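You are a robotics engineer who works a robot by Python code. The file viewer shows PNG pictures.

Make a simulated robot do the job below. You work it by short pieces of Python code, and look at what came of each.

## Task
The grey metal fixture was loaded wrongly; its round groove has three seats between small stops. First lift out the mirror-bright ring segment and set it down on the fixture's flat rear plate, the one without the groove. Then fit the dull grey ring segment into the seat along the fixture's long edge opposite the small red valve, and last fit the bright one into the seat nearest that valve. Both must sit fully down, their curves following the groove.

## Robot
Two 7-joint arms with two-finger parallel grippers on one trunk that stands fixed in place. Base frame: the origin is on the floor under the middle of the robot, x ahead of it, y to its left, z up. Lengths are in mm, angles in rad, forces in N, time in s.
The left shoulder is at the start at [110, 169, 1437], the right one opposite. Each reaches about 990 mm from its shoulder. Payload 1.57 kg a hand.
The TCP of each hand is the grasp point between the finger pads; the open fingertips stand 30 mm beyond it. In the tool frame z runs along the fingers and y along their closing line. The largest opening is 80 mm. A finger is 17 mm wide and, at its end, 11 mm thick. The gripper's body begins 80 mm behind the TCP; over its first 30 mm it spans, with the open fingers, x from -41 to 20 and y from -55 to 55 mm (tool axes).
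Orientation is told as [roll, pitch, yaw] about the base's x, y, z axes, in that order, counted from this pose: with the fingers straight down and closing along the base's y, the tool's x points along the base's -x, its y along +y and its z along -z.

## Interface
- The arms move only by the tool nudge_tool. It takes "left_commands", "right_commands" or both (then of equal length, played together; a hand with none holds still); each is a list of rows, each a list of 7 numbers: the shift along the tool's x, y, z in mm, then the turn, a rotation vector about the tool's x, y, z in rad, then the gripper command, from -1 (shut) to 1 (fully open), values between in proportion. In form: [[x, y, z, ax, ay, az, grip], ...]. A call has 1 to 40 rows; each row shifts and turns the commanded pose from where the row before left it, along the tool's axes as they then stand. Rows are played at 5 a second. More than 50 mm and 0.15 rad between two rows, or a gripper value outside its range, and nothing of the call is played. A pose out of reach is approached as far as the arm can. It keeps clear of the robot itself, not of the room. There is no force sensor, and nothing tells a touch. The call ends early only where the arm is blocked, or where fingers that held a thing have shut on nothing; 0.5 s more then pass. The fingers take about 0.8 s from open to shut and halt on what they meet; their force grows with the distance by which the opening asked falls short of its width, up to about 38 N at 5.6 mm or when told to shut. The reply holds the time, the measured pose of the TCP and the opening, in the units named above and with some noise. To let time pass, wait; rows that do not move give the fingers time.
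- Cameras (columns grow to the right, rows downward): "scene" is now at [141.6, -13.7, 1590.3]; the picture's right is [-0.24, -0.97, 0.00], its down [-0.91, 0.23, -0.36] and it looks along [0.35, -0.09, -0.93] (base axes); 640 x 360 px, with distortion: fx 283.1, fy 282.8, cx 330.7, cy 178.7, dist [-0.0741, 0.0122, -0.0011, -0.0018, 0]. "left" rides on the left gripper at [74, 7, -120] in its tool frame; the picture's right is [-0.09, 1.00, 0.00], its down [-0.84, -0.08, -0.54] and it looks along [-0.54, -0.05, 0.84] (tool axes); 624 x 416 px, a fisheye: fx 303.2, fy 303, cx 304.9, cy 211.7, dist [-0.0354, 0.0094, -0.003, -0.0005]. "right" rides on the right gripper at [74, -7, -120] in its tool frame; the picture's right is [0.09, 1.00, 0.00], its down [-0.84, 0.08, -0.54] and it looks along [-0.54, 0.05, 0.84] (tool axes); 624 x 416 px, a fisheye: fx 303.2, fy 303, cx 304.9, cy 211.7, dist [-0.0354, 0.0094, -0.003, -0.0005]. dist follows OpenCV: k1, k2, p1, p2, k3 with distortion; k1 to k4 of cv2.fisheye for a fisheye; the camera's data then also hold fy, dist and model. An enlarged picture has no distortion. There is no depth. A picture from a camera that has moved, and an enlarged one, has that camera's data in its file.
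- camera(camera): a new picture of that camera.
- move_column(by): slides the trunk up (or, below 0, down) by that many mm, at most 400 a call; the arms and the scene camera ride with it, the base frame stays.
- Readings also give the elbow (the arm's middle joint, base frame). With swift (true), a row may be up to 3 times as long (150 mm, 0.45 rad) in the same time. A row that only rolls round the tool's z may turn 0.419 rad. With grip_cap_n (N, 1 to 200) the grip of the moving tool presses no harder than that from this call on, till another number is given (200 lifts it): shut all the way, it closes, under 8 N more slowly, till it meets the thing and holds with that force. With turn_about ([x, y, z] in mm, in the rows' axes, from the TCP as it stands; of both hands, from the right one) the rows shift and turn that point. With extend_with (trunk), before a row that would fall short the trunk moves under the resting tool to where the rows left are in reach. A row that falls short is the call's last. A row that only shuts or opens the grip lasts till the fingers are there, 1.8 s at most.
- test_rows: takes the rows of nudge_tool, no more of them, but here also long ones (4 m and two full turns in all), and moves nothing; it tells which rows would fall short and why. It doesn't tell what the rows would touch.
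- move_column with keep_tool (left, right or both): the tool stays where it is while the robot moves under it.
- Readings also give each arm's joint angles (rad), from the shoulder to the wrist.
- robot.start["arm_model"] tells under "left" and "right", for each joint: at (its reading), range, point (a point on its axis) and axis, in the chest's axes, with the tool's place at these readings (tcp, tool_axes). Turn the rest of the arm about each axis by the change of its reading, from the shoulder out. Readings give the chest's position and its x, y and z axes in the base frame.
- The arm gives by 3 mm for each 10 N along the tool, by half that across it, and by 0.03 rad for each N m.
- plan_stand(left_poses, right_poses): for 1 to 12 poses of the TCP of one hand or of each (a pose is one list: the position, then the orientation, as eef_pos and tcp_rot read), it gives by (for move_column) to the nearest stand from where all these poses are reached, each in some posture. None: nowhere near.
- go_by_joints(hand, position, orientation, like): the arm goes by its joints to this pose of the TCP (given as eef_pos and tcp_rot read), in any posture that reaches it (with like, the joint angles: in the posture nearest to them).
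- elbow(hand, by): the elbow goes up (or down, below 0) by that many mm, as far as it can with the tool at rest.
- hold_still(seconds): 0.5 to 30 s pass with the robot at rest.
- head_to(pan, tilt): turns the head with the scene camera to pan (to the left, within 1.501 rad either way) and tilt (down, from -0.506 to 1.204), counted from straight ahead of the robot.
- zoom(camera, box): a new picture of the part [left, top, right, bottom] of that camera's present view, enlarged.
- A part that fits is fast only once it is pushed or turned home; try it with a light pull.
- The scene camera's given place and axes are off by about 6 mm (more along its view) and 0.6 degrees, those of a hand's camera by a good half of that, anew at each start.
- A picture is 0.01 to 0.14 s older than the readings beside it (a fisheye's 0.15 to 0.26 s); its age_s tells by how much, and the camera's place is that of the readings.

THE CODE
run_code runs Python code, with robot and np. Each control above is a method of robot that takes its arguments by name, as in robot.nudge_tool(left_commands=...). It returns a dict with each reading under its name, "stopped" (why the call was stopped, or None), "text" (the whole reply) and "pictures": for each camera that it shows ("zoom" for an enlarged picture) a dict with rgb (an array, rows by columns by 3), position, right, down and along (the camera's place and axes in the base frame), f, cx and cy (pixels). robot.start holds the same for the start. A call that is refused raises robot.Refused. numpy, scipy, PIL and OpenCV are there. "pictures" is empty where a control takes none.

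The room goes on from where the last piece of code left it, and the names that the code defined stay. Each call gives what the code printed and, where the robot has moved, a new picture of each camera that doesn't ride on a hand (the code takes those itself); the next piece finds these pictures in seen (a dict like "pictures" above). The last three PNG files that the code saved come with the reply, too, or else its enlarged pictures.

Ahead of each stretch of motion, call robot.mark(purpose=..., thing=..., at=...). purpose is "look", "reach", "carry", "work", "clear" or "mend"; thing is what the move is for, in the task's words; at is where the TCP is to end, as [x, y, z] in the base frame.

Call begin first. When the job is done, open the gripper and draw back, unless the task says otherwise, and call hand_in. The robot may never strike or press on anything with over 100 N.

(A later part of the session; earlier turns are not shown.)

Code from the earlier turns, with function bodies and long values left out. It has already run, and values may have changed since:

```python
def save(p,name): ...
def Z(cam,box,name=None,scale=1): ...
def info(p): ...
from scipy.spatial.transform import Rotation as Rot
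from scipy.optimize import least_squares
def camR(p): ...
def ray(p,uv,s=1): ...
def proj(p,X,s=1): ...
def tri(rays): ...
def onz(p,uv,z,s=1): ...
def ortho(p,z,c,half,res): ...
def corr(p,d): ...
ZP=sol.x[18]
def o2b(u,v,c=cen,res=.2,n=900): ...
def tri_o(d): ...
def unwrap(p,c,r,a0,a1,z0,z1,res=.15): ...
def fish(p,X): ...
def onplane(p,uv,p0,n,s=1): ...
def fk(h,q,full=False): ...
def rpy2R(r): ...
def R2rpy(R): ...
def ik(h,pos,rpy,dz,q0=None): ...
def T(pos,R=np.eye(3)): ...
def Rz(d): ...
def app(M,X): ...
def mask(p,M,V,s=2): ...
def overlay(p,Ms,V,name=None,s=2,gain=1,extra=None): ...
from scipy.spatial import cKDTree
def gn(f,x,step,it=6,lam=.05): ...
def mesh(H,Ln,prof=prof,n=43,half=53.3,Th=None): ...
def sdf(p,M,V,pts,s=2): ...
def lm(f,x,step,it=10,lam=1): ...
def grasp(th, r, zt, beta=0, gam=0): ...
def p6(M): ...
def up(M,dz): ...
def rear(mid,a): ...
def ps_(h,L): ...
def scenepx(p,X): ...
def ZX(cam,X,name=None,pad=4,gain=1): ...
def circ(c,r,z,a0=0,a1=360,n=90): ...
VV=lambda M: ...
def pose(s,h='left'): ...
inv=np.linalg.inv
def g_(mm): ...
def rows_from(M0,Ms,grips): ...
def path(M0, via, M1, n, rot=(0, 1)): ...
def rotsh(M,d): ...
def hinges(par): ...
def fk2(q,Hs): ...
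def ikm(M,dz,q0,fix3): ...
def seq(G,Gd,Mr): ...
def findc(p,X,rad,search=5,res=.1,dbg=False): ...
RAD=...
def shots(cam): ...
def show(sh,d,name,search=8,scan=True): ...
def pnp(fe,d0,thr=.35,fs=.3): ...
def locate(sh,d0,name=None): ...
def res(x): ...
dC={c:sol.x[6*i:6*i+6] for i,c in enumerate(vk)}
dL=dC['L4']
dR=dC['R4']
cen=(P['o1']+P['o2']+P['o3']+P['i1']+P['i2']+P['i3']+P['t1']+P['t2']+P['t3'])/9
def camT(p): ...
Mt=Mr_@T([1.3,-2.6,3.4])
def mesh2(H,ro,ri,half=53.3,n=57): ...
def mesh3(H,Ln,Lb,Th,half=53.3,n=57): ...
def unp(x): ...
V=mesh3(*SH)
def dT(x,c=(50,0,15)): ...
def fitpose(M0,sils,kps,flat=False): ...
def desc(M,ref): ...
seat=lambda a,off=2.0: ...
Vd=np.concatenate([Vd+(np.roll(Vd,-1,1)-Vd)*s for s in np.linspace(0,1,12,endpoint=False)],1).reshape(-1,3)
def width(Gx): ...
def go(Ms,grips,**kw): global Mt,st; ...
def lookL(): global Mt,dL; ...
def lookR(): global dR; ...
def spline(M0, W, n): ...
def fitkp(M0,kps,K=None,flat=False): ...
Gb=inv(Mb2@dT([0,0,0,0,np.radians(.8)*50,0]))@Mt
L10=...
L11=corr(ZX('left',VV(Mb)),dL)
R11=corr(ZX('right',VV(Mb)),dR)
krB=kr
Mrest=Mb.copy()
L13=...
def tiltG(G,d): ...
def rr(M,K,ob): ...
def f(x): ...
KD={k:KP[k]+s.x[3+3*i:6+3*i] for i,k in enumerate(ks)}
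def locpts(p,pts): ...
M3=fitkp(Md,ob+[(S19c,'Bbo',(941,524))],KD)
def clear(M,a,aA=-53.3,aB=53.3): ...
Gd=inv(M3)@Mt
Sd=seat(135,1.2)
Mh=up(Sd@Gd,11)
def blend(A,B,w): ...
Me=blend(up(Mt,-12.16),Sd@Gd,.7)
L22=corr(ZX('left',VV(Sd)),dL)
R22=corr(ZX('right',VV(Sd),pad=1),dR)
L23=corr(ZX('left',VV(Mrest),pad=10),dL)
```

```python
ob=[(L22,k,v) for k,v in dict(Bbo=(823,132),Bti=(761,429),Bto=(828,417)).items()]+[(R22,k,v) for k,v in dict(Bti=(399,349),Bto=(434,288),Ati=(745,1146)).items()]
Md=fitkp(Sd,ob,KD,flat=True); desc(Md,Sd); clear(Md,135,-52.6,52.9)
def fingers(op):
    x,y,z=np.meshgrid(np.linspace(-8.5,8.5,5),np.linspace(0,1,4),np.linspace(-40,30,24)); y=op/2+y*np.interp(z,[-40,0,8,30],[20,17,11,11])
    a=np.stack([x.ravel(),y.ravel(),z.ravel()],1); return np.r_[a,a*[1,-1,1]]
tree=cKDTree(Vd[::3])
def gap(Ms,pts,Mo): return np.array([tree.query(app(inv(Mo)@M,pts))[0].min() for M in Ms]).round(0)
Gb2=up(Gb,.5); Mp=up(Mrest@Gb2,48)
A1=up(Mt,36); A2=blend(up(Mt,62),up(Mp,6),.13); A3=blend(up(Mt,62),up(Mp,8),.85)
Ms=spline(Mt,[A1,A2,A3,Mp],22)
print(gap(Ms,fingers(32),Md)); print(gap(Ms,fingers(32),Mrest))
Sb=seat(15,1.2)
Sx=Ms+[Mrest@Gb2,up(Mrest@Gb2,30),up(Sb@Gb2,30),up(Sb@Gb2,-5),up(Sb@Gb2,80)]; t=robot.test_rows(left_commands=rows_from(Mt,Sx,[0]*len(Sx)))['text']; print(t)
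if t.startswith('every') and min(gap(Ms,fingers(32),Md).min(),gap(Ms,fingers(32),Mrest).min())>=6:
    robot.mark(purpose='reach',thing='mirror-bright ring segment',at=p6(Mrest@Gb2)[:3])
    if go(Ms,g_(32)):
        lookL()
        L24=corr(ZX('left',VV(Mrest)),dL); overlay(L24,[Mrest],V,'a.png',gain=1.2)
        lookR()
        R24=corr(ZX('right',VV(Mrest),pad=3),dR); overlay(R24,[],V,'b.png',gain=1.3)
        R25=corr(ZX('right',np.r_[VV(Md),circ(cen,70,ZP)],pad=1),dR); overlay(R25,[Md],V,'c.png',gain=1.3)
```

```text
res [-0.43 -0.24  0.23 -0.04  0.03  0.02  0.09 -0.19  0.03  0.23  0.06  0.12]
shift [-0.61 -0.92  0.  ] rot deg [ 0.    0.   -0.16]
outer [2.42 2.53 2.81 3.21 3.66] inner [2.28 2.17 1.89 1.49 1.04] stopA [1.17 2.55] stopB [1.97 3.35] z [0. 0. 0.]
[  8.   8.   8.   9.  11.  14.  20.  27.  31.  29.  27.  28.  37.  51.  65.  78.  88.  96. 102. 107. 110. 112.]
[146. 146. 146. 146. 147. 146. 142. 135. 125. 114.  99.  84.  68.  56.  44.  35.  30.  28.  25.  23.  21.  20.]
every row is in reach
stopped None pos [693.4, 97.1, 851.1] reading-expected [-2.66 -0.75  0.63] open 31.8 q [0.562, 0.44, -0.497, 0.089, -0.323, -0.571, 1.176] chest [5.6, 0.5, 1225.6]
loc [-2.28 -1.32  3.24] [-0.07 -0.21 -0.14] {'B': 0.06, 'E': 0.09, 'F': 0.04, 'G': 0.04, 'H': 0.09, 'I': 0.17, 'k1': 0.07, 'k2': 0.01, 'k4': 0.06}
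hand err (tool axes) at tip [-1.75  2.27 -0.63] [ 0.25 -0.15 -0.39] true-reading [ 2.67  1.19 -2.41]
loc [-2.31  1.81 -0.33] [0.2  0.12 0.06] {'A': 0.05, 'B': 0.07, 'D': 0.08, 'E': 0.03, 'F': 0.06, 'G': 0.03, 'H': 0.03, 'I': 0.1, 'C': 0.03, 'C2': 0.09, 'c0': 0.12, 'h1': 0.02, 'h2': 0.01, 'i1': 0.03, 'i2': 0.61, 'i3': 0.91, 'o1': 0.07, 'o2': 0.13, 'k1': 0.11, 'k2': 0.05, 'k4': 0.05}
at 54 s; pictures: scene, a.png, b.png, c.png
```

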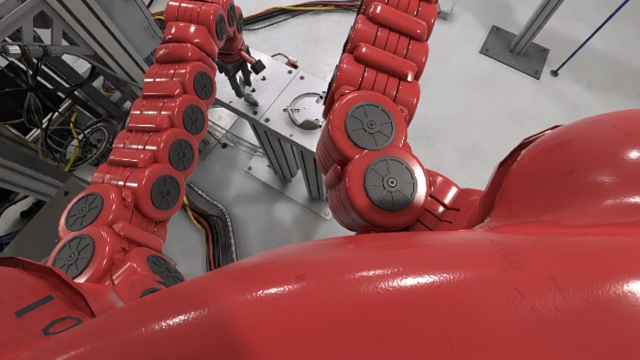

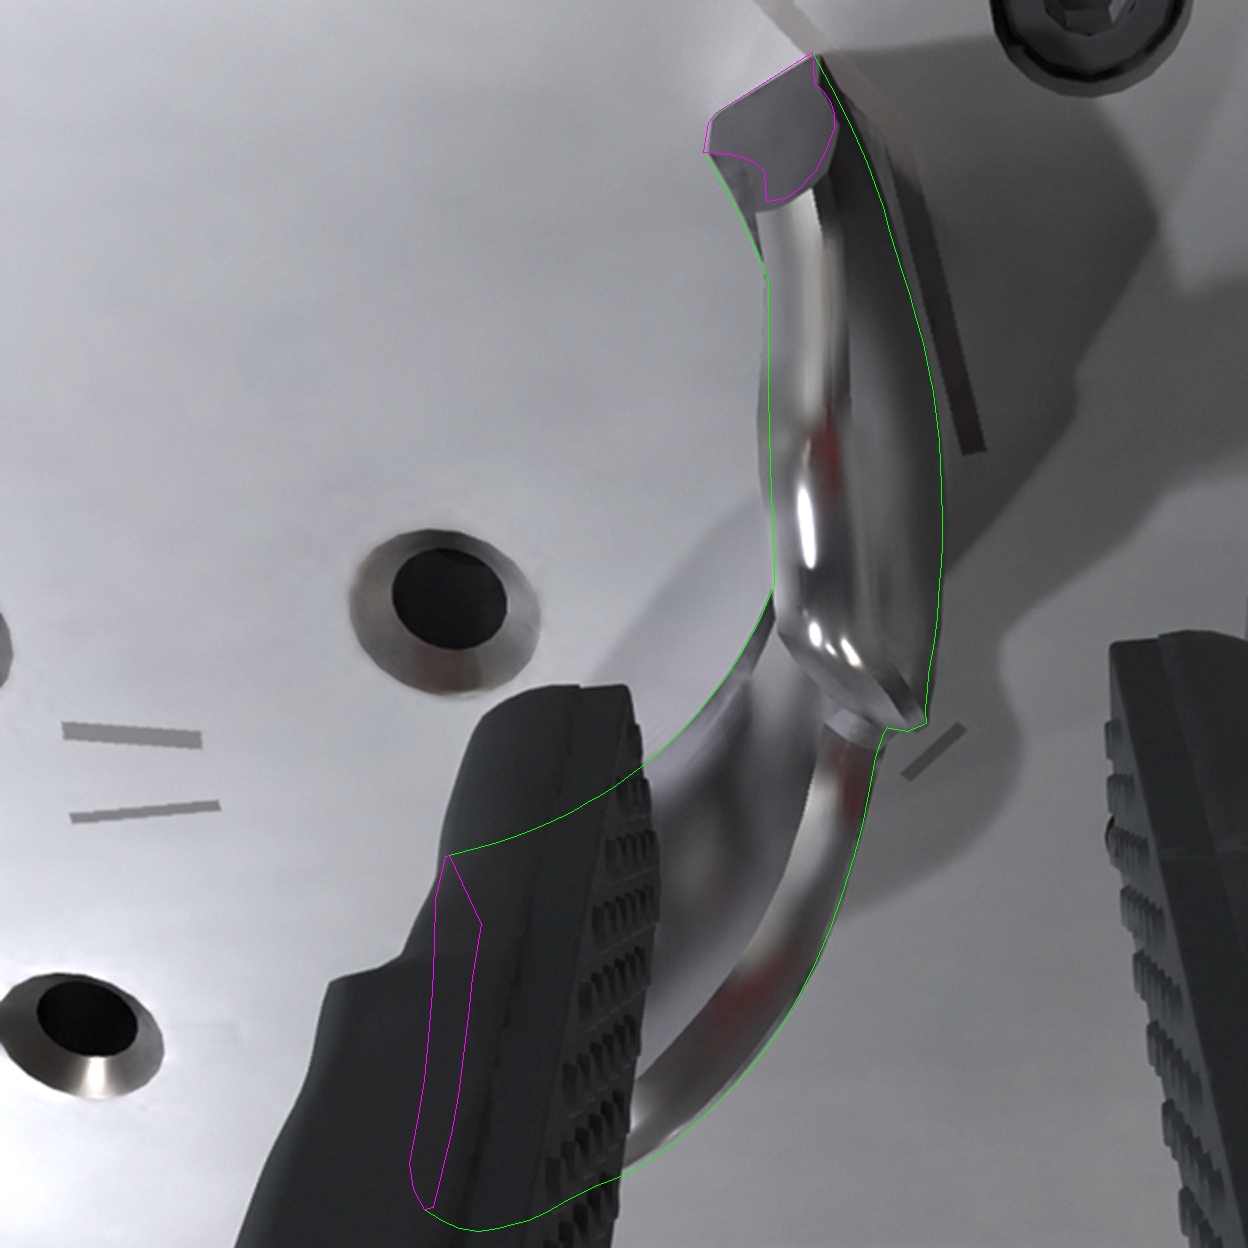

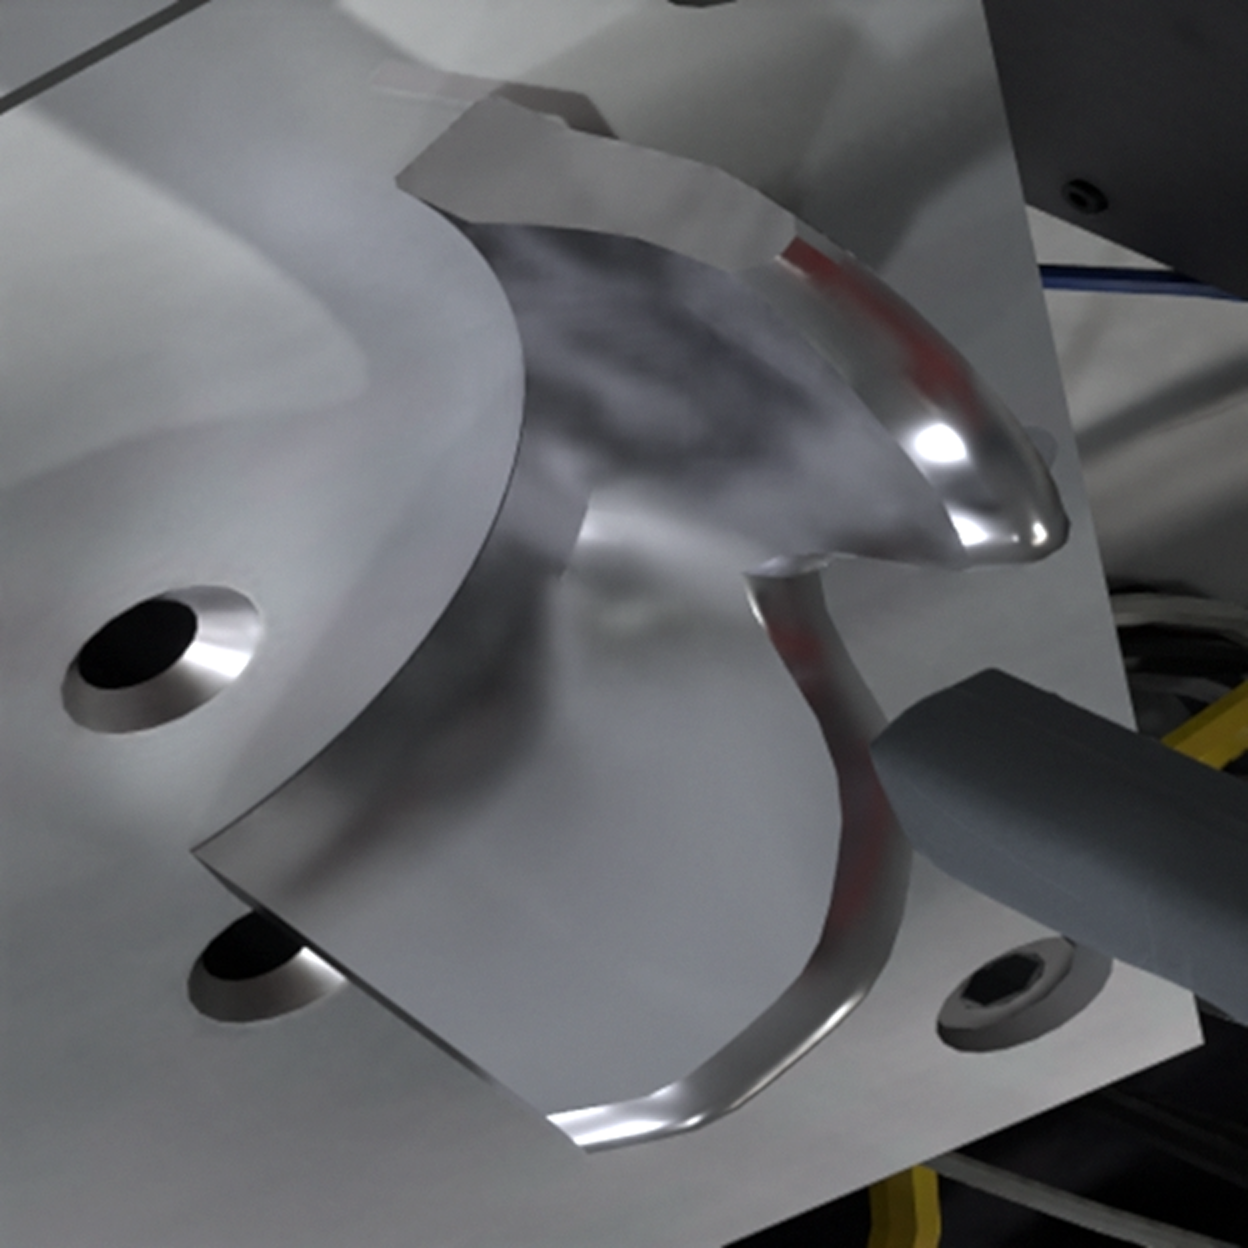

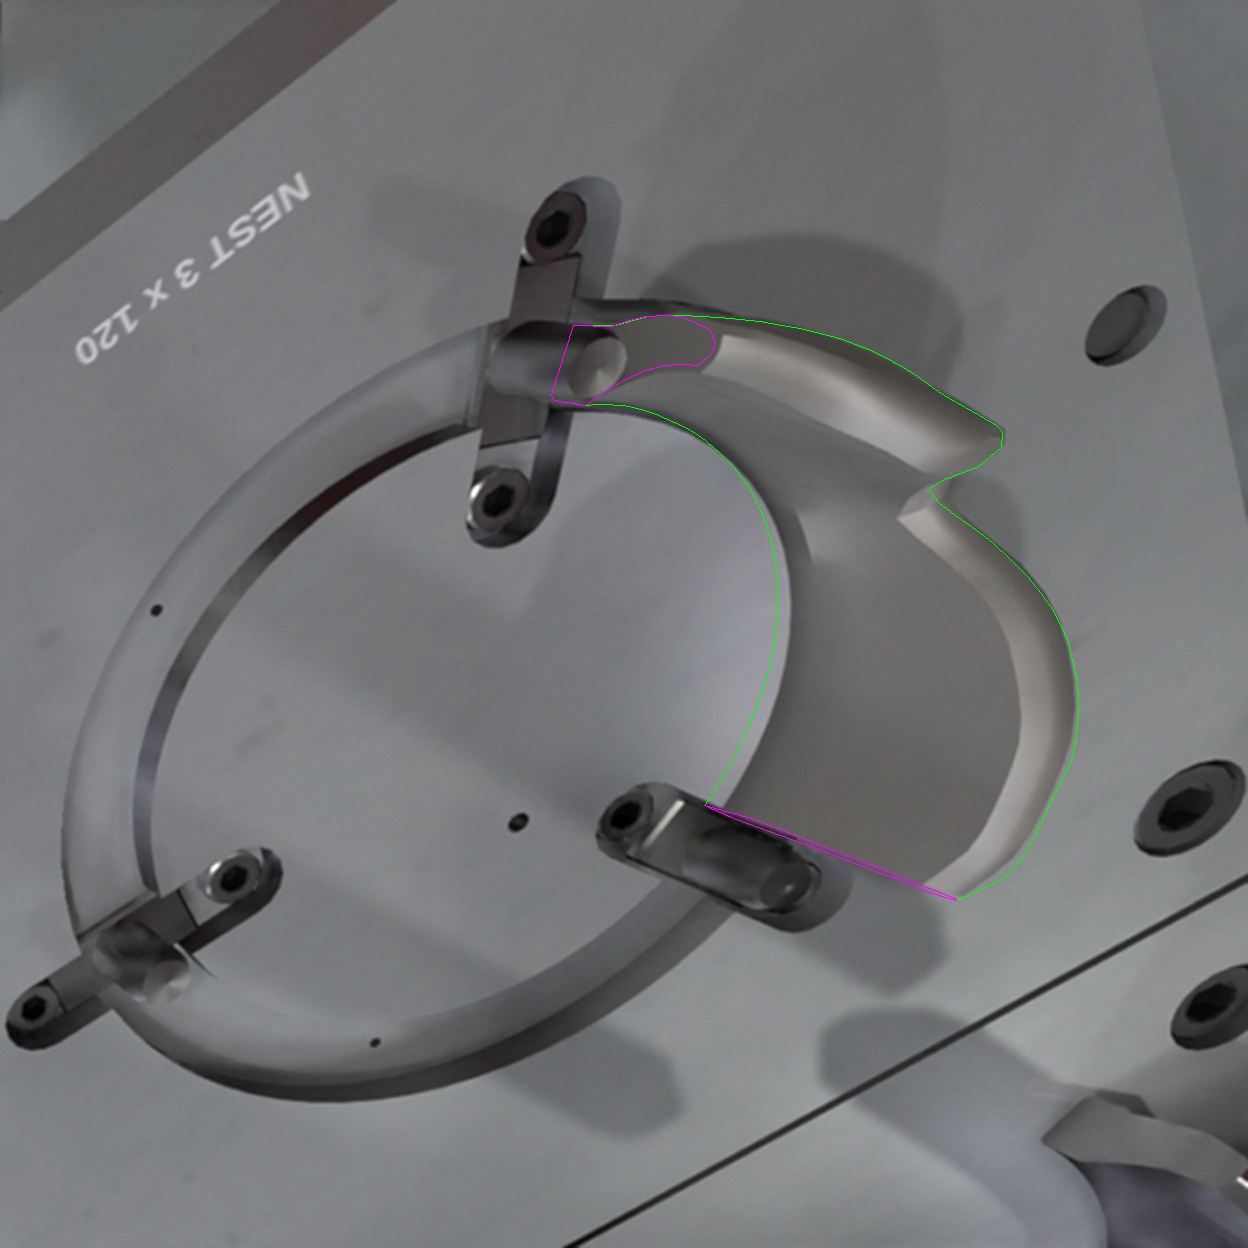

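```python
views=[(L11,dict(Bbo=(803,62),Bfi=(684,170),Bti=(737,264),Bto=(800,242))),(R11,krB),(L13,dict(Bbo=(1176,145),Bti=(1116,508),Bto=(1189,524))),(L23,dict(Abi=(392,493))),
(L24,dict(Bbo=(821,55),Bfi=(707,153),Bti=(755,212),Bto=(813,188))),(R24,dict(Bbo=(495,95),Bfi=(472,222),Bto=(796,238),Abi=(192,851),Ati=(546,1117))),(L10,dict(Abi=(433,834)))]
XB={}
for k in ['Bbo','Bfi','Bti','Bto','Abi']:
    XB[k],e=tri([ray(p,d[k],2) for p,d in views if k in d]); print(k,np.array(e),app(inv(Mrest),XB[k])-KD[k])
edge=np.array([onz(R24,uv,ZP+.6,2) for uv in [(250,809),(320,752),(390,684),(450,605),(495,520),(520,435)]])
def f(x):
    M=inv(Mrest@dT([x[0],x[1],0,0,0,x[2]])); e=app(M,edge)
    return np.r_[np.concatenate([(app(M,XB[k])-KD[k])[:2] for k in ['Bbo','Bfi','Abi']]),.5*(np.hypot(e[:,0],e[:,1])-52.3)]
s=least_squares(f,np.zeros(3)); print(s.x,s.fun); Mrest2=Mrest@dT([s.x[0],s.x[1],0,0,0,s.x[2]])
KB={k:app(inv(Mrest2),X) for k,X in XB.items()}
o,d=ray(R24,(546,1117),2); X=app(Mrest2,KD['Ati']+[-.7,0,.6]); KB['Ati']=app(inv(Mrest2),o+d*np.dot(X-o,d)); print({k:KB[k]-KD[k] for k in KB})
robot.mark(purpose='reach',thing='mirror-bright ring segment',at=p6(Mrest@Gb2)[:3])
Me=blend(up(Mt,-48),Mrest@Gb2,.6)
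if go(path(Mt,[up(Me,25)[:3,3]],Me,8),g_(32)):
    lookL(); D=inv(Mrest@Gb2)@Mt; print('off grasp',app(D,np.array([0,0,15.]))-[0,0,15],Rot.from_matrix(D[:3,:3]).as_rotvec(degrees=True))
    L26=corr(ZX('left',VV(Mrest)),dL); overlay(L26,[Mrest2],V,'a.png',gain=1.2)
```

```text
Bbo [0.07 0.1  0.19 0.08 0.14] [0.27 0.31 0.44]
Bfi [0.11 0.05 0.1  0.04] [-0.09  0.28  0.21]
Bti [0.15 0.12 0.16 0.15] [-0.59  0.28  0.61]
Bto [0.25 0.2  0.11 0.25 0.2 ] [-0.45  0.34  0.48]
Abi [0.14 0.32 0.17 0.49] [ 0.4  -0.93 -1.3 ]
[ 0.17 -0.05  0.13] [ 0.24  0.4  -0.15  0.38  0.11 -0.83 -0.05 -0.08  0.   -0.06 -0.12 -0.12]
{'Bbo': array([0.24, 0.4 , 0.44]), 'Bfi': array([-0.15,  0.38,  0.21]), 'Bti': array([-0.64,  0.38,  0.61]), 'Bto': array([-0.49,  0.43,  0.48]), 'Abi': array([ 0.11, -0.83, -1.3 ]), 'Ati': array([-0.35,  0.56,  0.34])}
stopped None pos [695.4, 95.9, 802.2] reading-expected [ 1.78  0.36 -0.43] open 31.8 q [0.503, 0.429, -0.449, 0.059, -0.325, -0.52, 1.175] chest [5.7, 0.4, 1225.6]
loc [-2.44 -0.11  3.37] [ 0.04 -0.25 -0.25] {'B': 0.04, 'E': 0.07, 'F': 0.03, 'G': 0.06, 'H': 0.07, 'I': 0.19, 'k2': 0.02, 'k4': 0.08}
hand err (tool axes) at tip [-0.19 -0.06 -0.64] [0.05 0.08 0.23] true-reading [ 1.16  0.79 -1.31]
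off grasp [-0.89  0.86 -0.89] [0.15 0.02 0.07]
at 56 s; pictures: scene, a.png
```

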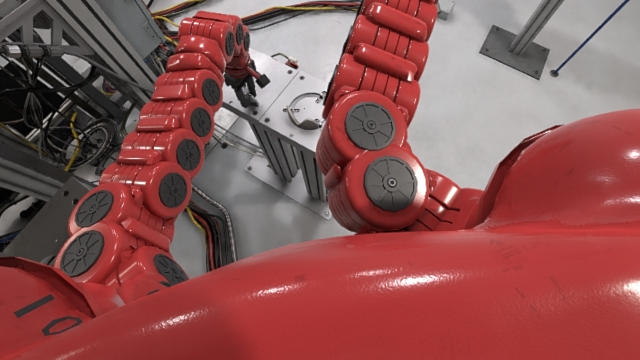

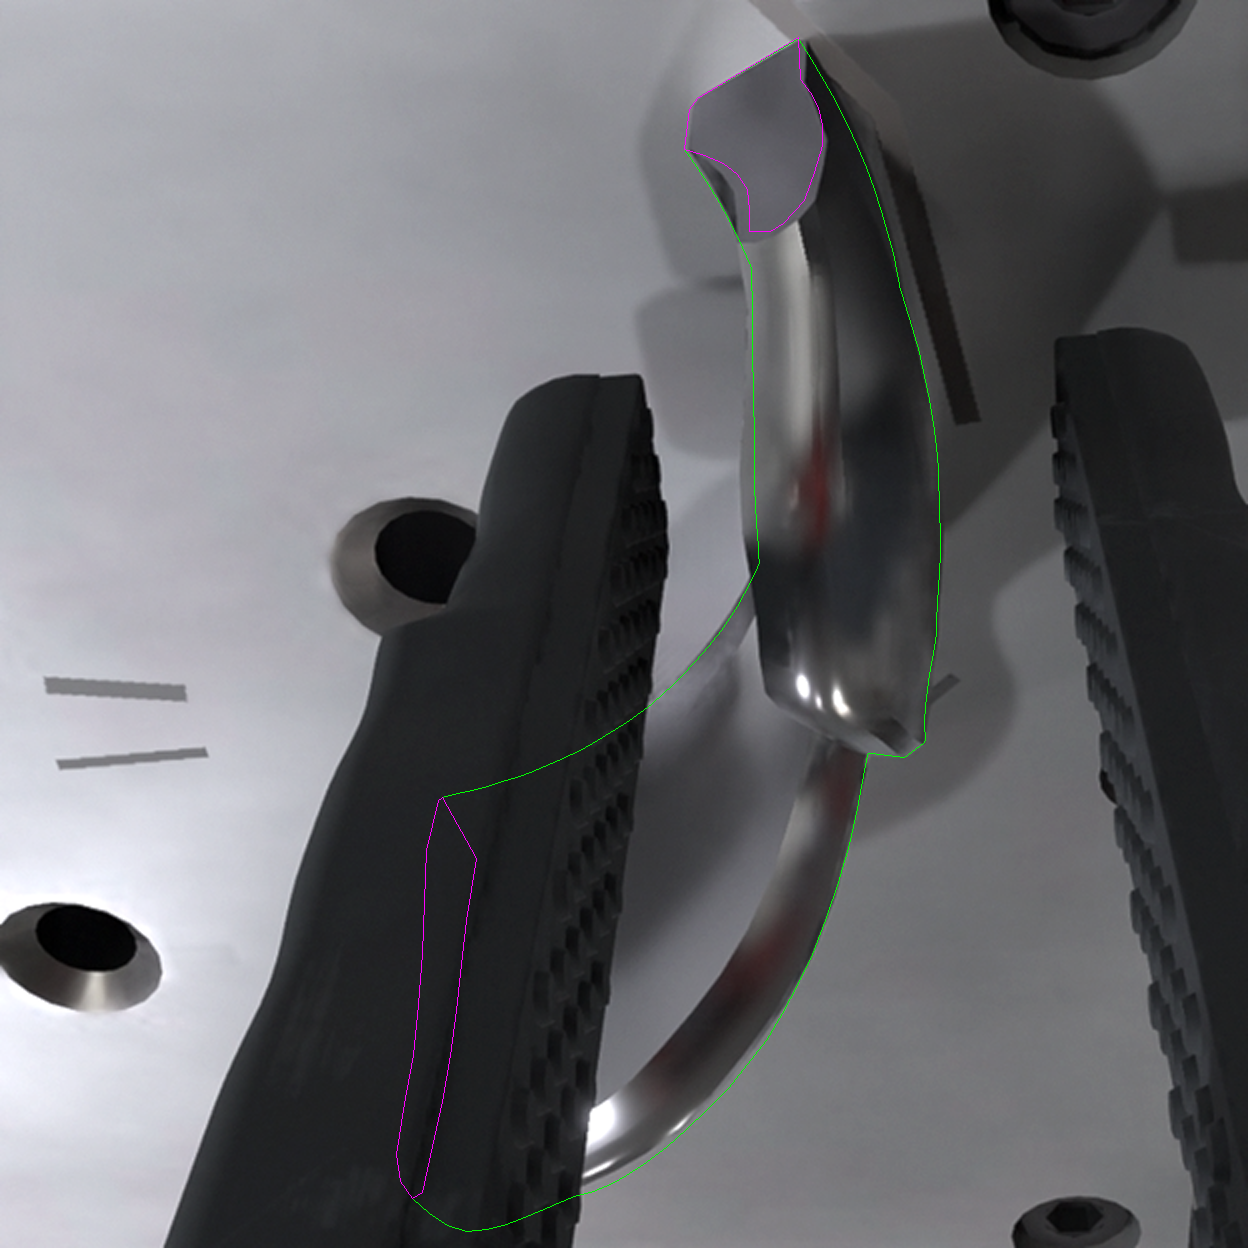

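```python
Me=Mrest@Gb2
go([Me,Me,Me],[g_(22),-1,-1])
lookL()
L27=corr(ZX('left',VV(Mrest)),dL); overlay(L27,[],V,'a.png',gain=1.2)
lookR()
R27=corr(ZX('right',VV(Mrest),pad=3),dR); overlay(R27,[],V,'b.png',gain=1.3);
```

```text
stopped None pos [695.5, 95.8, 801.9] reading-expected [-0.03  1.1   0.67] open 12.0 q [0.49, 0.429, -0.443, 0.059, -0.321, -0.518, 1.176] chest [5.6, 0.6, 1225.7]
loc [-2.56 -1.62  3.77] [ 0.02 -0.24 -0.15] {'B': 0.08, 'E': 0.07, 'F': 0.06, 'G': 0.07, 'I': 0.14, 'k1': 0.05, 'k2': 0.01, 'k4': 0.06}
hand err (tool axes) at tip [-0.37  0.08  1.1 ] [0.06 0.04 0.04] true-reading [ 1.48  0.12 -3.03]
loc [ 0.19  2.03 -0.27] [0.16 0.12 0.25] {'A': 0.04, 'B': 0.02, 'D': 0.04, 'E': 0.05, 'F': 0.02, 'G': 0.02, 'H': 0.03, 'I': 0.02, 'C': 0.04, 'C2': 0.08, 'c0': 0.11, 'h1': 0.02, 'h2': 0.03, 'i1': 0.1, 'i2': 0.63, 'i3': 0.92, 'o1': 0.05, 'o2': 0.15, 'k1': 0.16, 'k2': 0.03, 'k4': 0.03}
at 57 s; pictures: scene, a.png, b.png
```

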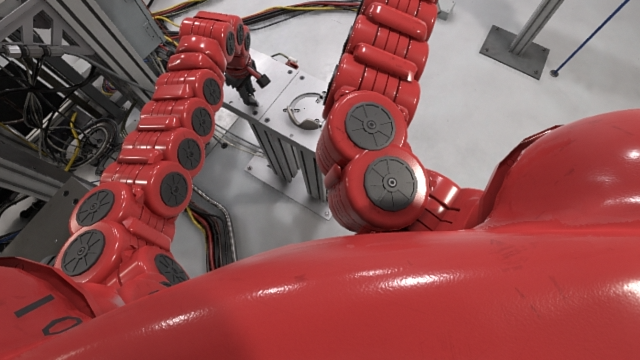

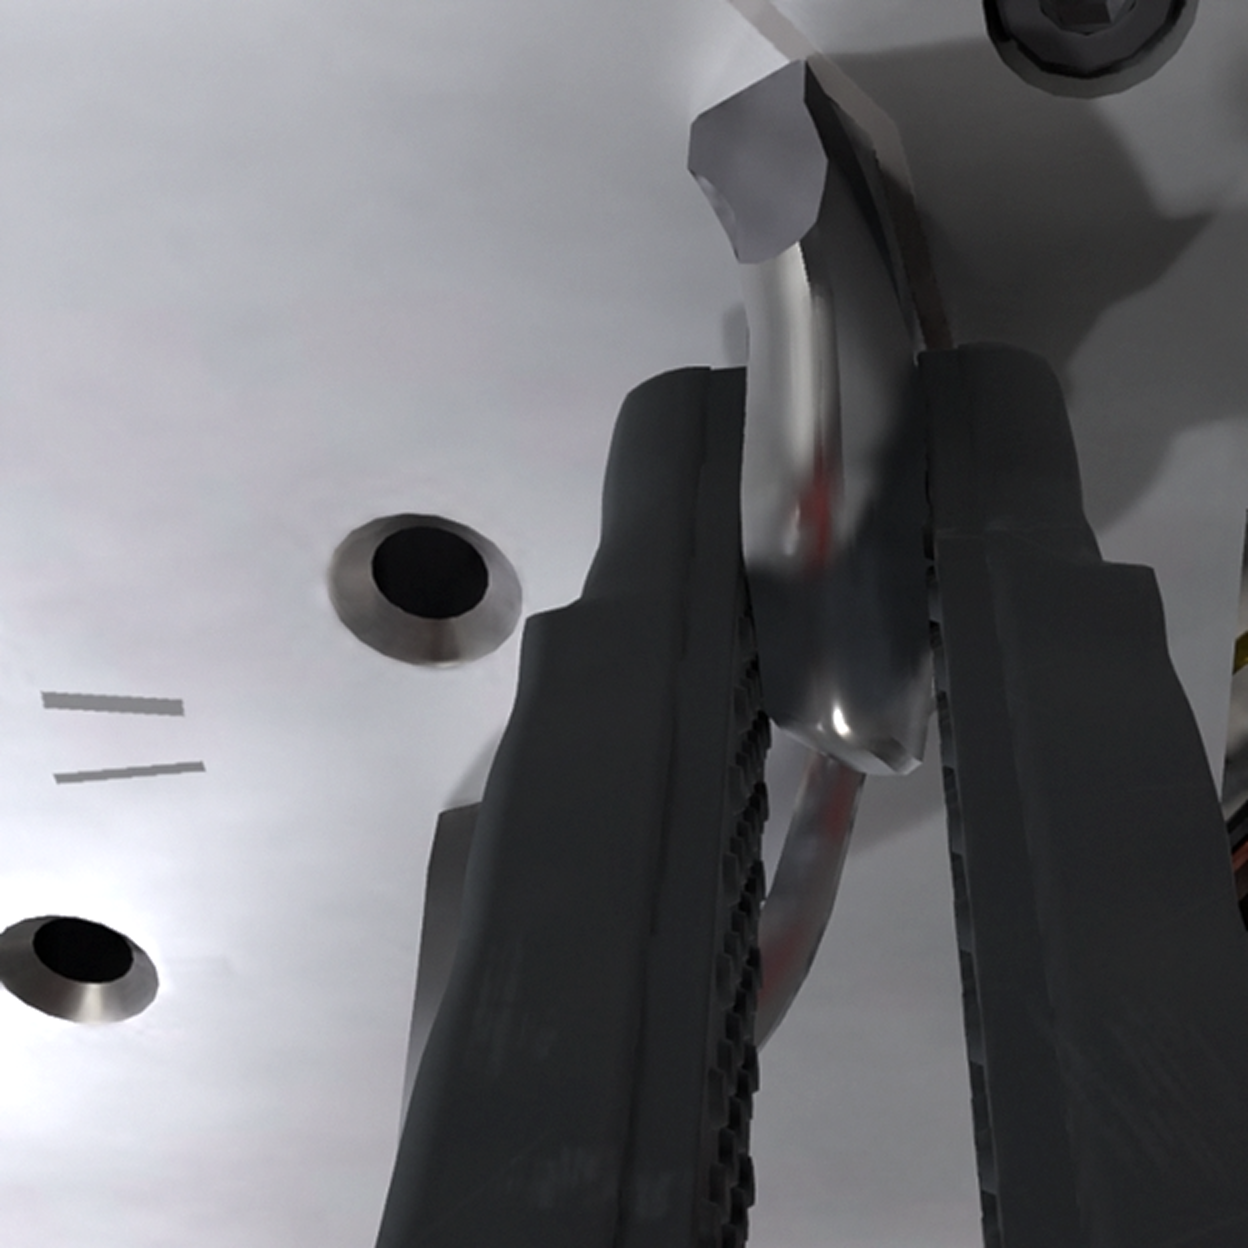

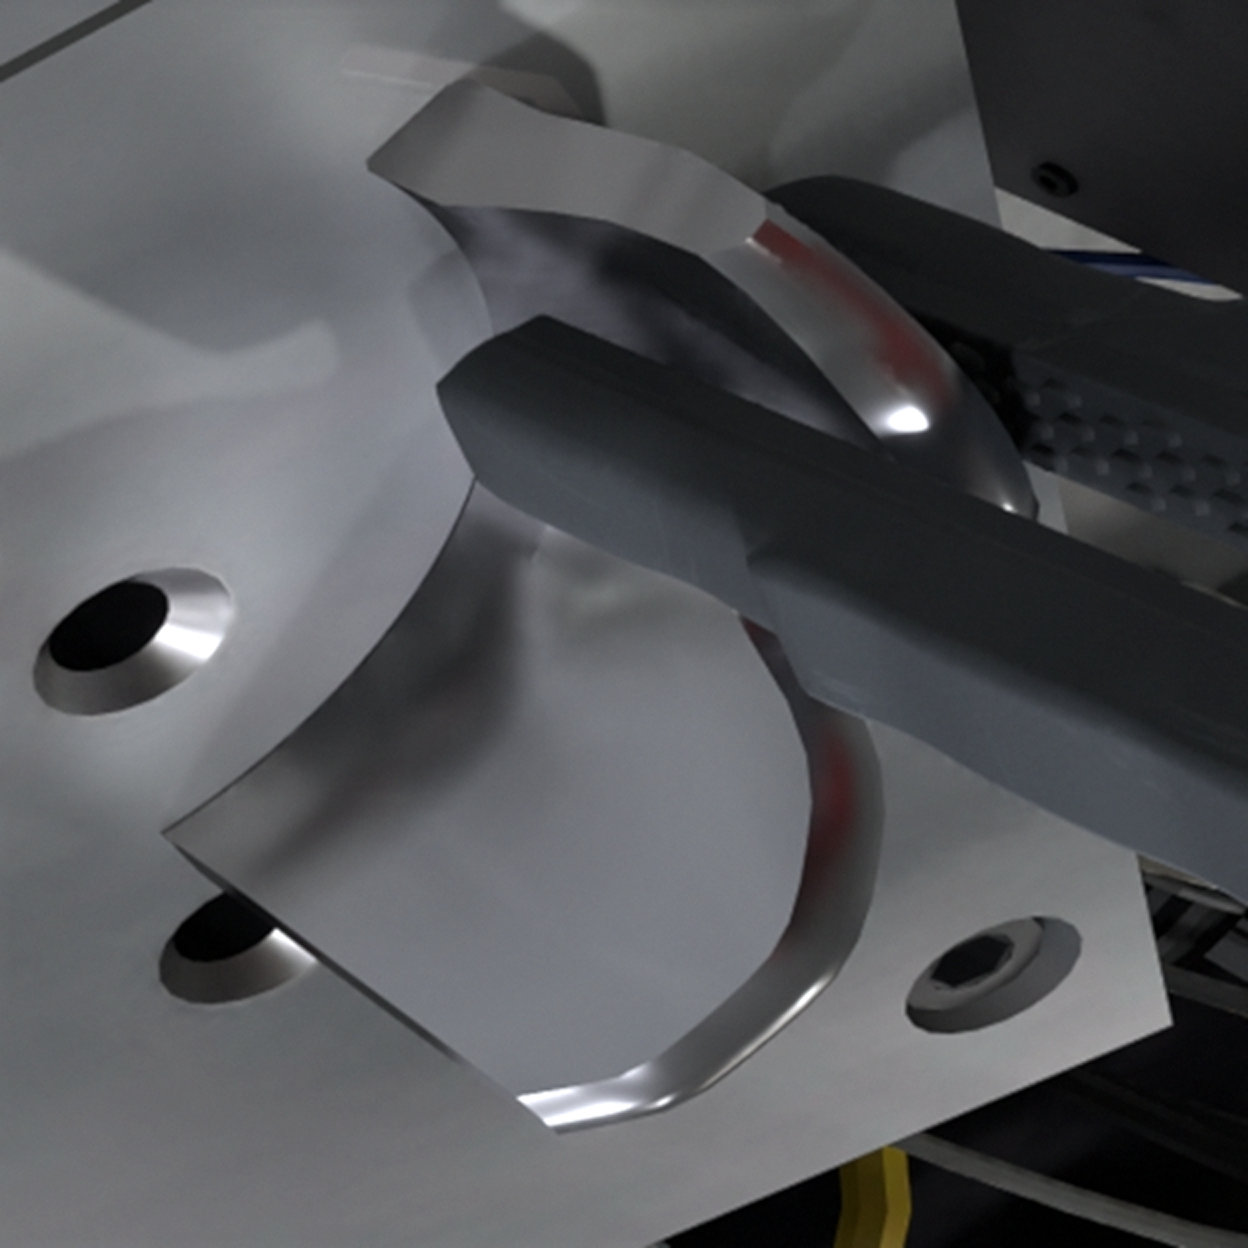

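```python
k27=dict(Bbo=(807,60),Bfi=(688,168),Bti=(739,262),Bto=(801,240),Abi=(440,812)); r27=dict(Bbo=(465,77),Bfi=(443,205),Bti=(700,255),Bto=(768,220),Abi=(162,832),Ati=(516,1097))
Mb=fitkp(Mrest2,[(L27,k,v) for k,v in k27.items()]+[(R27,k,v) for k,v in r27.items()],KB); desc(Mb,Mrest2)
Gb3=inv(Mb)@Mt; print('tip corners z',app(Gb3,np.array([[7.5,0,30],[-7.5,0,30]]))[:,2])
Sb=seat(15,1.4); Mh=up(Sb@Gb3,28)
A2=blend(up(Mt,27),Mh,.12); A3=T([7,0,6])@blend(up(Mt,27),Mh,.8)
Ms=spline(Mt,[up(Mt,15),A2,A3,Mh],24)+[Mh]
g=gap(Ms,np.r_[app(inv(Gb3),V.reshape(-1,3)),fingers(12)],Md); print(g)
print(np.abs(np.array(rows_from(Mt,Ms,[0]*len(Ms)))).max(0))
if g.min()>=10:
    robot.mark(purpose='carry',thing='mirror-bright ring segment',at=p6(Sb@Gb3)[:3])
    if go(Ms,-1):
        lookL(); Mb=Mt@inv(Gb3); desc(Mb,Sb); clear(Mb,15)
        L28=corr(ZX('left',np.r_[VV(Mb),VV(Sb)]),dL); overlay(L28,[],V,'a.png',gain=1.2)
        lookR()
        R28=corr(ZX('right',np.r_[VV(Mb),VV(Sb)],pad=2),dR); overlay(R28,[],V,'b.png',gain=1.3)
        S28=corr(ZX('scene',np.r_[VV(Mb),VV(Sb),VV(Md)],pad=4),dC['S']); overlay(S28,[],V,'c.png')
```

```text
res [-0.   -0.02  0.01  0.01 -0.1   0.14 -0.13  0.24 -0.01 -0.02  0.01 -0.11 -0.06 -0.07  0.14 -0.07 -0.08 -0.22  0.03  0.1  -0.01 -0.04]
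shift [ 0.05  0.01 -0.11] rot deg [-0.02  0.01 -0.05]
tip corners z [12.27 14.07]
[92. 92. 92. 92. 92. 90. 85. 80. 74. 67. 58. 50. 42. 35. 29. 25. 22. 21. 19. 18. 16. 16. 15. 15. 15.]
[ 5.11 10.99  4.34  0.02  0.    0.14  0.  ]
stopped None pos [671.0, -32.5, 820.4] reading-expected [ 0.24 -1.68 -1.36] open 12.0 q [0.34, 0.49, -0.438, 0.003, -0.024, -0.473, -0.311] chest [6.0, 0.2, 1225.6]
loc [-0.49 -2.37  3.63] [ 0.03 -0.02 -0.08] {'A': 0.06, 'D': 0.04, 'G': 0.05, 'I': 0.02, 'C': 0.06, 'C2': 0.18, 'c0': 1.0, 'h2': 0.04, 'i1': 0.53, 'i2': 0.35, 'i3': 0.38, 'o3': 0.14, 'k1': 0.05, 'k2': 0.06, 'k3': 0.27, 'k4': 0.05}
hand err (tool axes) at tip [-1.   -0.95  1.43] [-0.12  0.43 -0.15] true-reading [ 1.17  0.22 -2.62]
shift [-0.33 -1.31 26.53] rot deg [0.43 0.1  0.16]
outer [1.6  1.79 2.32 3.08 3.9 ] inner [3.1  2.91 2.38 1.63 0.8 ] stopA [0.91 2.21] stopB [2.08 3.32] z [26.21 26.52 26.9 ]
loc [ 0.17  2.11 -0.2 ] [0.18 0.13 0.25] {'A': 0.01, 'B': 0.02, 'D': 0.03, 'E': 0.03, 'F': 0.03, 'G': 0.01, 'I': 0.02, 'C': 0.02, 'C2': 0.11, 'c0': 0.1, 'h1': 0.02, 'h2': 0.02, 'i1': 0.15, 'i2': 0.71, 'i3': 0.89, 'o1': 0.06, 'o2': 0.22, 'k1': 0.06, 'k2': 0.02, 'k3': 0.03, 'k4': 0.03}
at 62 s; pictures: scene, a.png, b.png, c.png
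```

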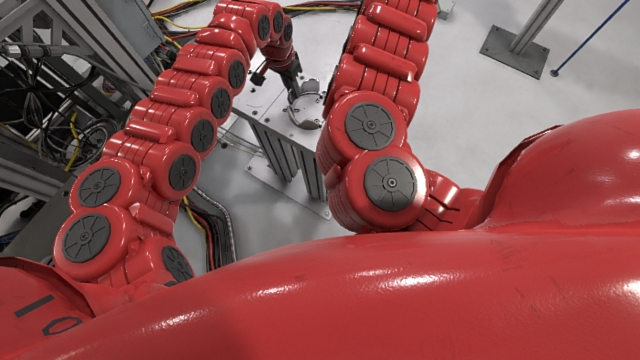

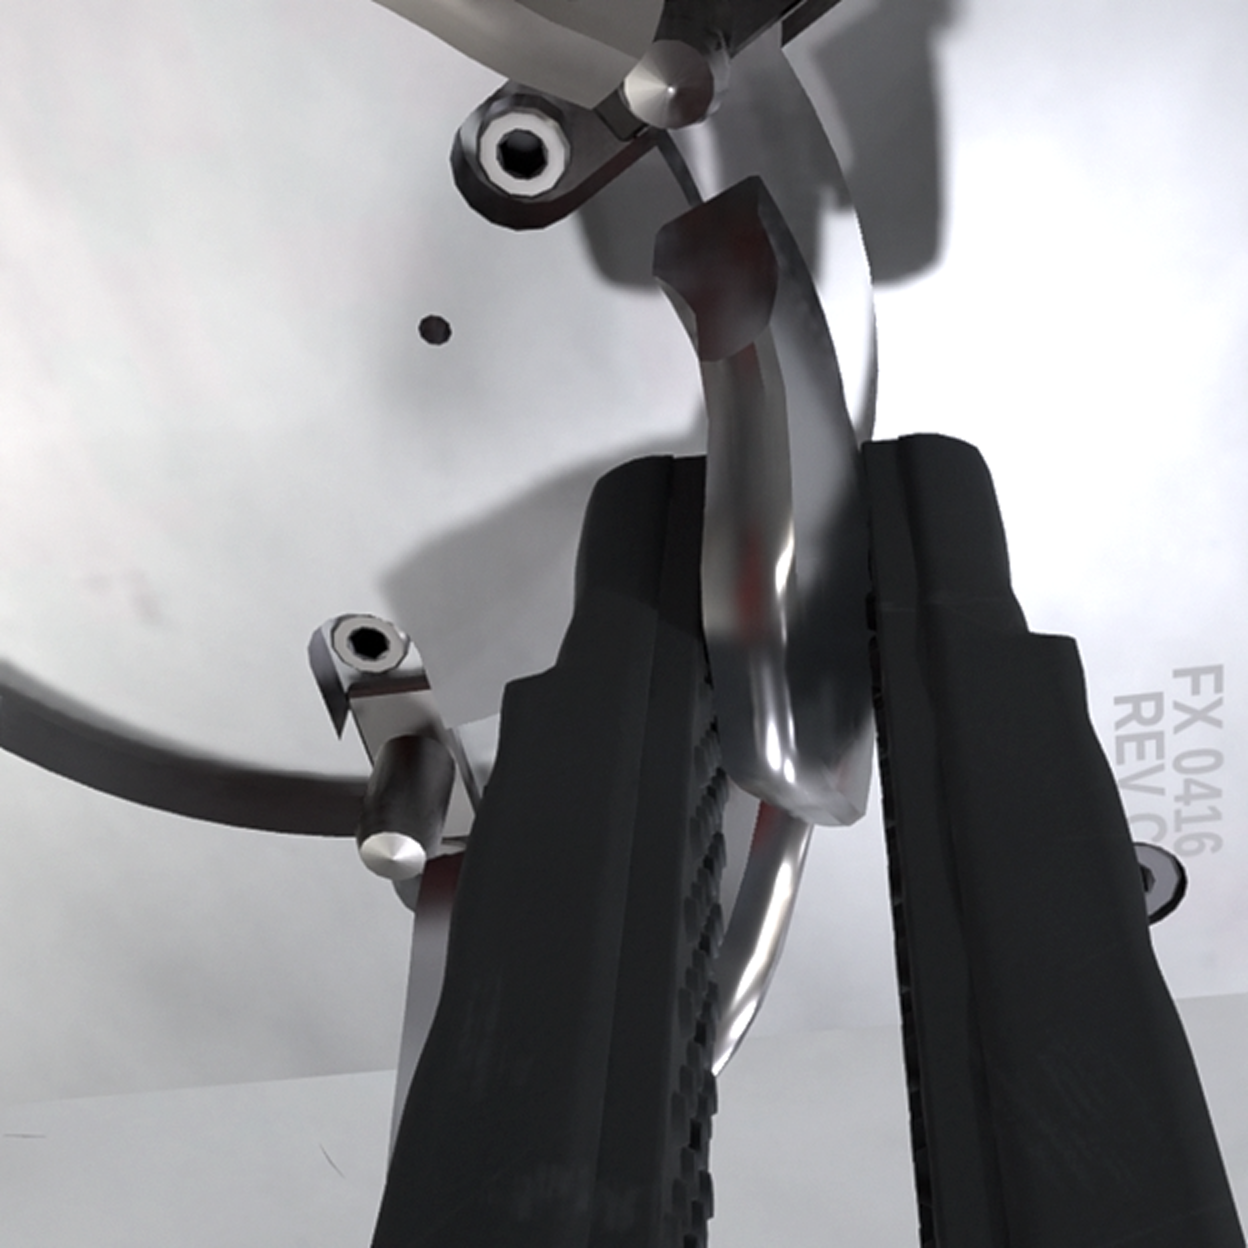

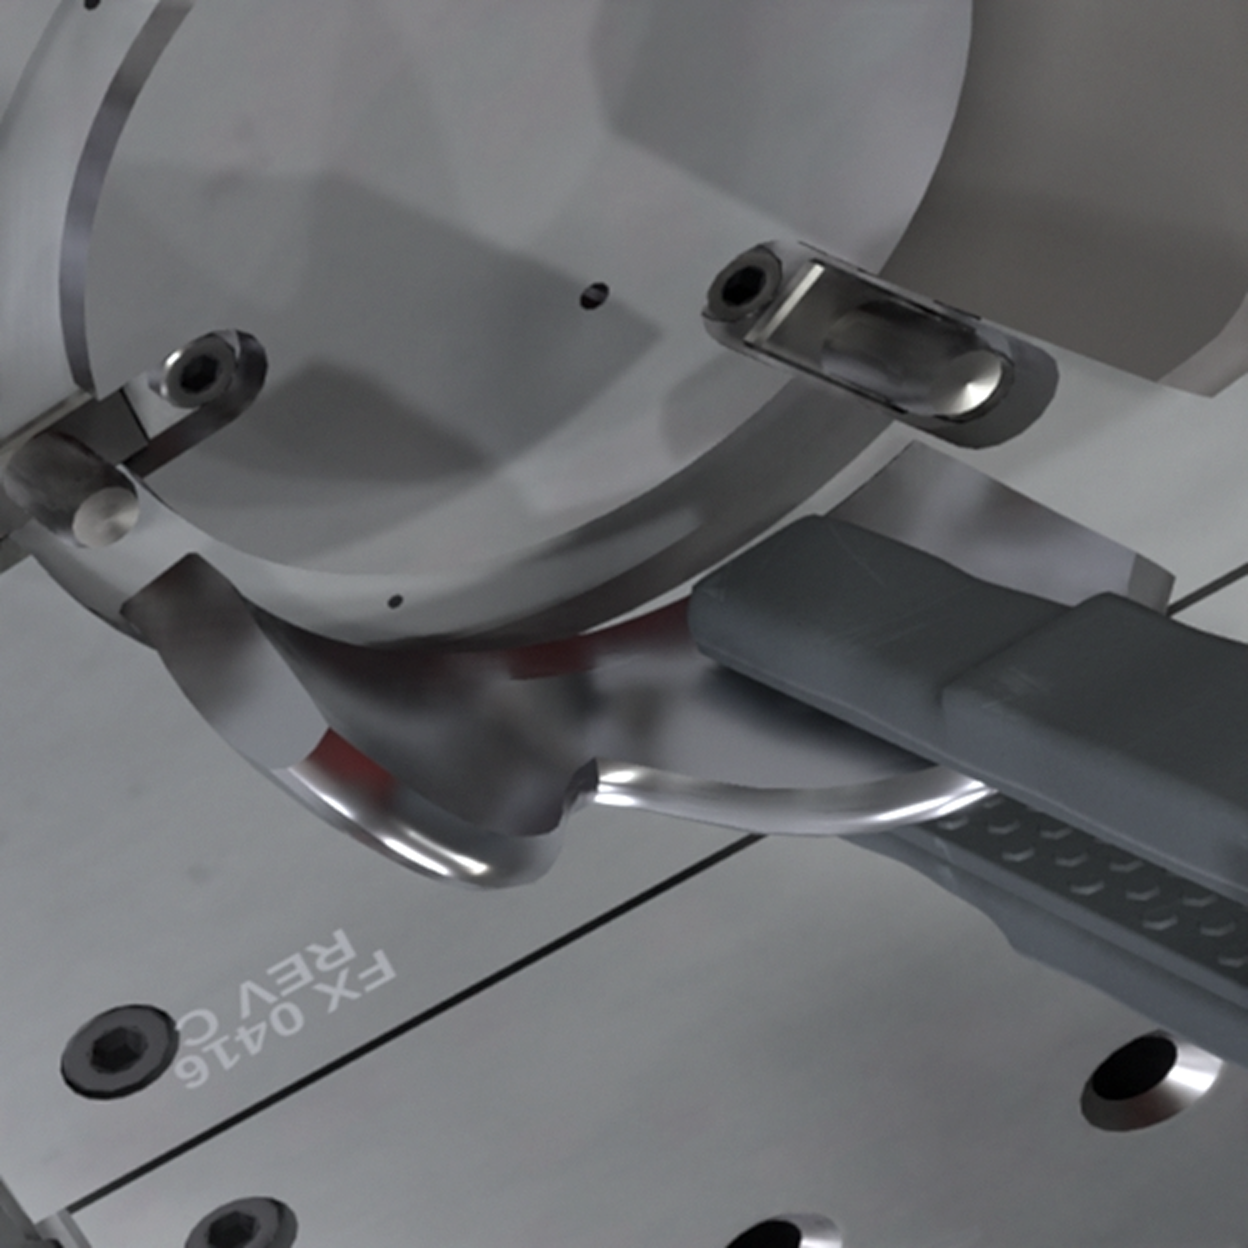

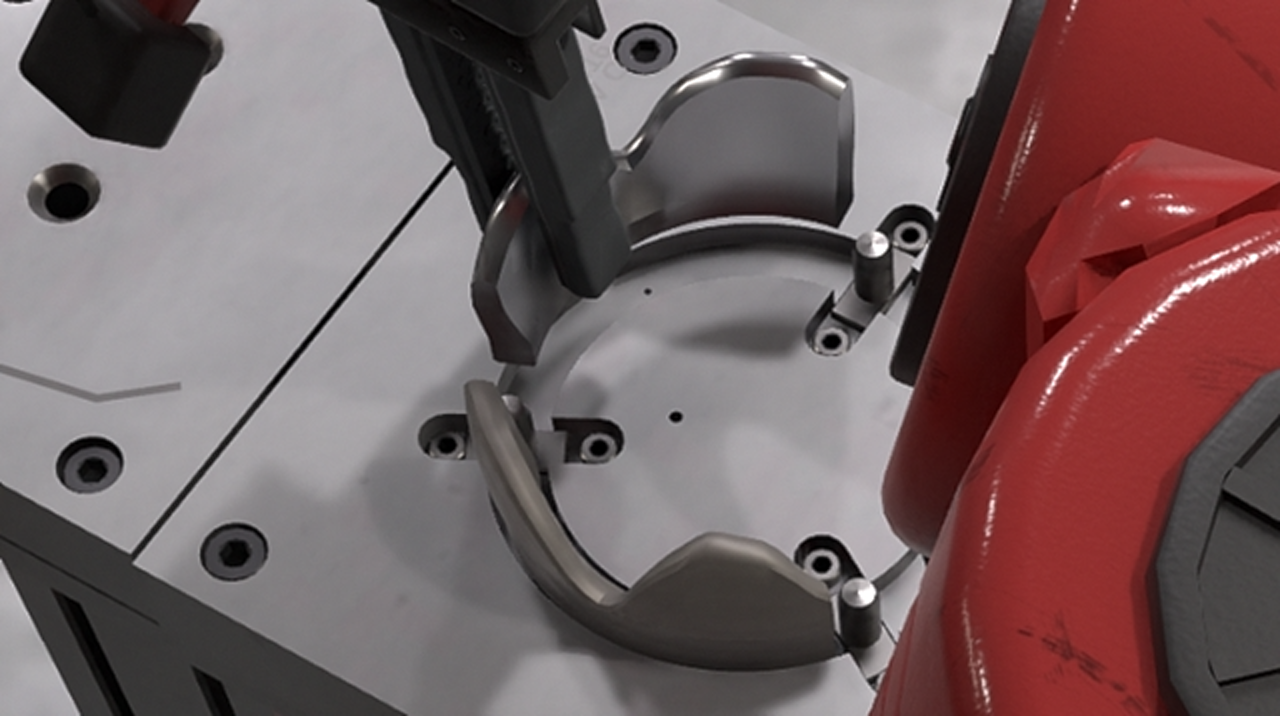

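```python
RAD.pop('c0')
k28=dict(Bbo=(760,176),Bfi=(652,274),Bti=(699,361),Bto=(755,341),Abi=(427,860)); r28=dict(Abi=(193,551),Ati=(329,728),Bti=(1136,554))
M2=fitkp(Mb,[(L28,k,v) for k,v in k28.items()]+[(R28,k,v) for k,v in r28.items()],KB); desc(M2,Mb); desc(M2,Sb); clear(M2,15,-53.1,53)
D=inv(Mb)@M2
if np.linalg.norm(app(D,np.array([50,0,0.]))-[50,0,0])<1.2:
    Gb3=inv(M2)@Mt; h=app(M2,np.array([50,0,0.]))[2]-748.1
    Me=blend(up(Mt,-h),Sb@Gb3,.7)
    if go(spline(Mt,[up(Me,22),up(Me,11)],7),-1):
        lookL(); Mb=Mt@inv(Gb3); desc(Mb,Sb); clear(Mb,15,-53.1,53)
        L29=corr(ZX('left',np.r_[VV(Mb),VV(Sb)]),dL); overlay(L29,[Mb],V,'a.png',gain=1.1)
        R29=corr(ZX('right',np.r_[VV(Mb),VV(Sb)],pad=2),dR); overlay(R29,[],V,'b.png',gain=1.3)
```

```text
res [ 0.03 -0.03  0.09  0.    0.08 -0.06  0.08  0.03 -0.17  0.11  0.09  0.1  -0.36 -0.01  0.09 -0.31]
shift [-0.1  -0.07 -0.09] rot deg [-0.27  0.35 -0.08]
shift [-0.43 -1.38 26.43] rot deg [0.16 0.45 0.08]
outer [1.66 1.88 2.41 3.15 3.95] inner [3.04 2.82 2.29 1.55 0.75] stopA [0.93 2.26] stopB [2.33 3.65] z [26.43 26.38 26.68]
stopped None pos [669.7, -31.1, 805.3] reading-expected [-1.1   0.35  0.38] open 12.0 q [0.342, 0.483, -0.435, -0.005, -0.033, -0.456, -0.319] chest [6.0, 0.2, 1225.6]
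loc [ 0.55 -2.31  3.14] [ 0.02  0.   -0.03] {'A': 0.07, 'D': 0.06, 'G': 0.03, 'I': 0.03, 'C': 0.05, 'C2': 0.13, 'h2': 0.01, 'i1': 0.49, 'i2': 0.33, 'i3': 0.45, 'o3': 0.09, 'k1': 0.07, 'k2': 0.05, 'k3': 0.26, 'k4': 0.1}
hand err (tool axes) at tip [-0.07  0.18 -1.55] [ 0.32 -0.3  -0.06] true-reading [ 2.37  0.23 -1.48]
shift [-0.05 -0.39 12.73] rot deg [-0.37  0.3   0.05]
outer [2.23 1.99 2.04 2.38 2.92] inner [2.47 2.71 2.66 2.32 1.78] stopA [1.75 3.07] stopB [2.18 3.5 ] z [13.1  12.7  12.52]
at 64 s; pictures: scene, a.png, b.png
```

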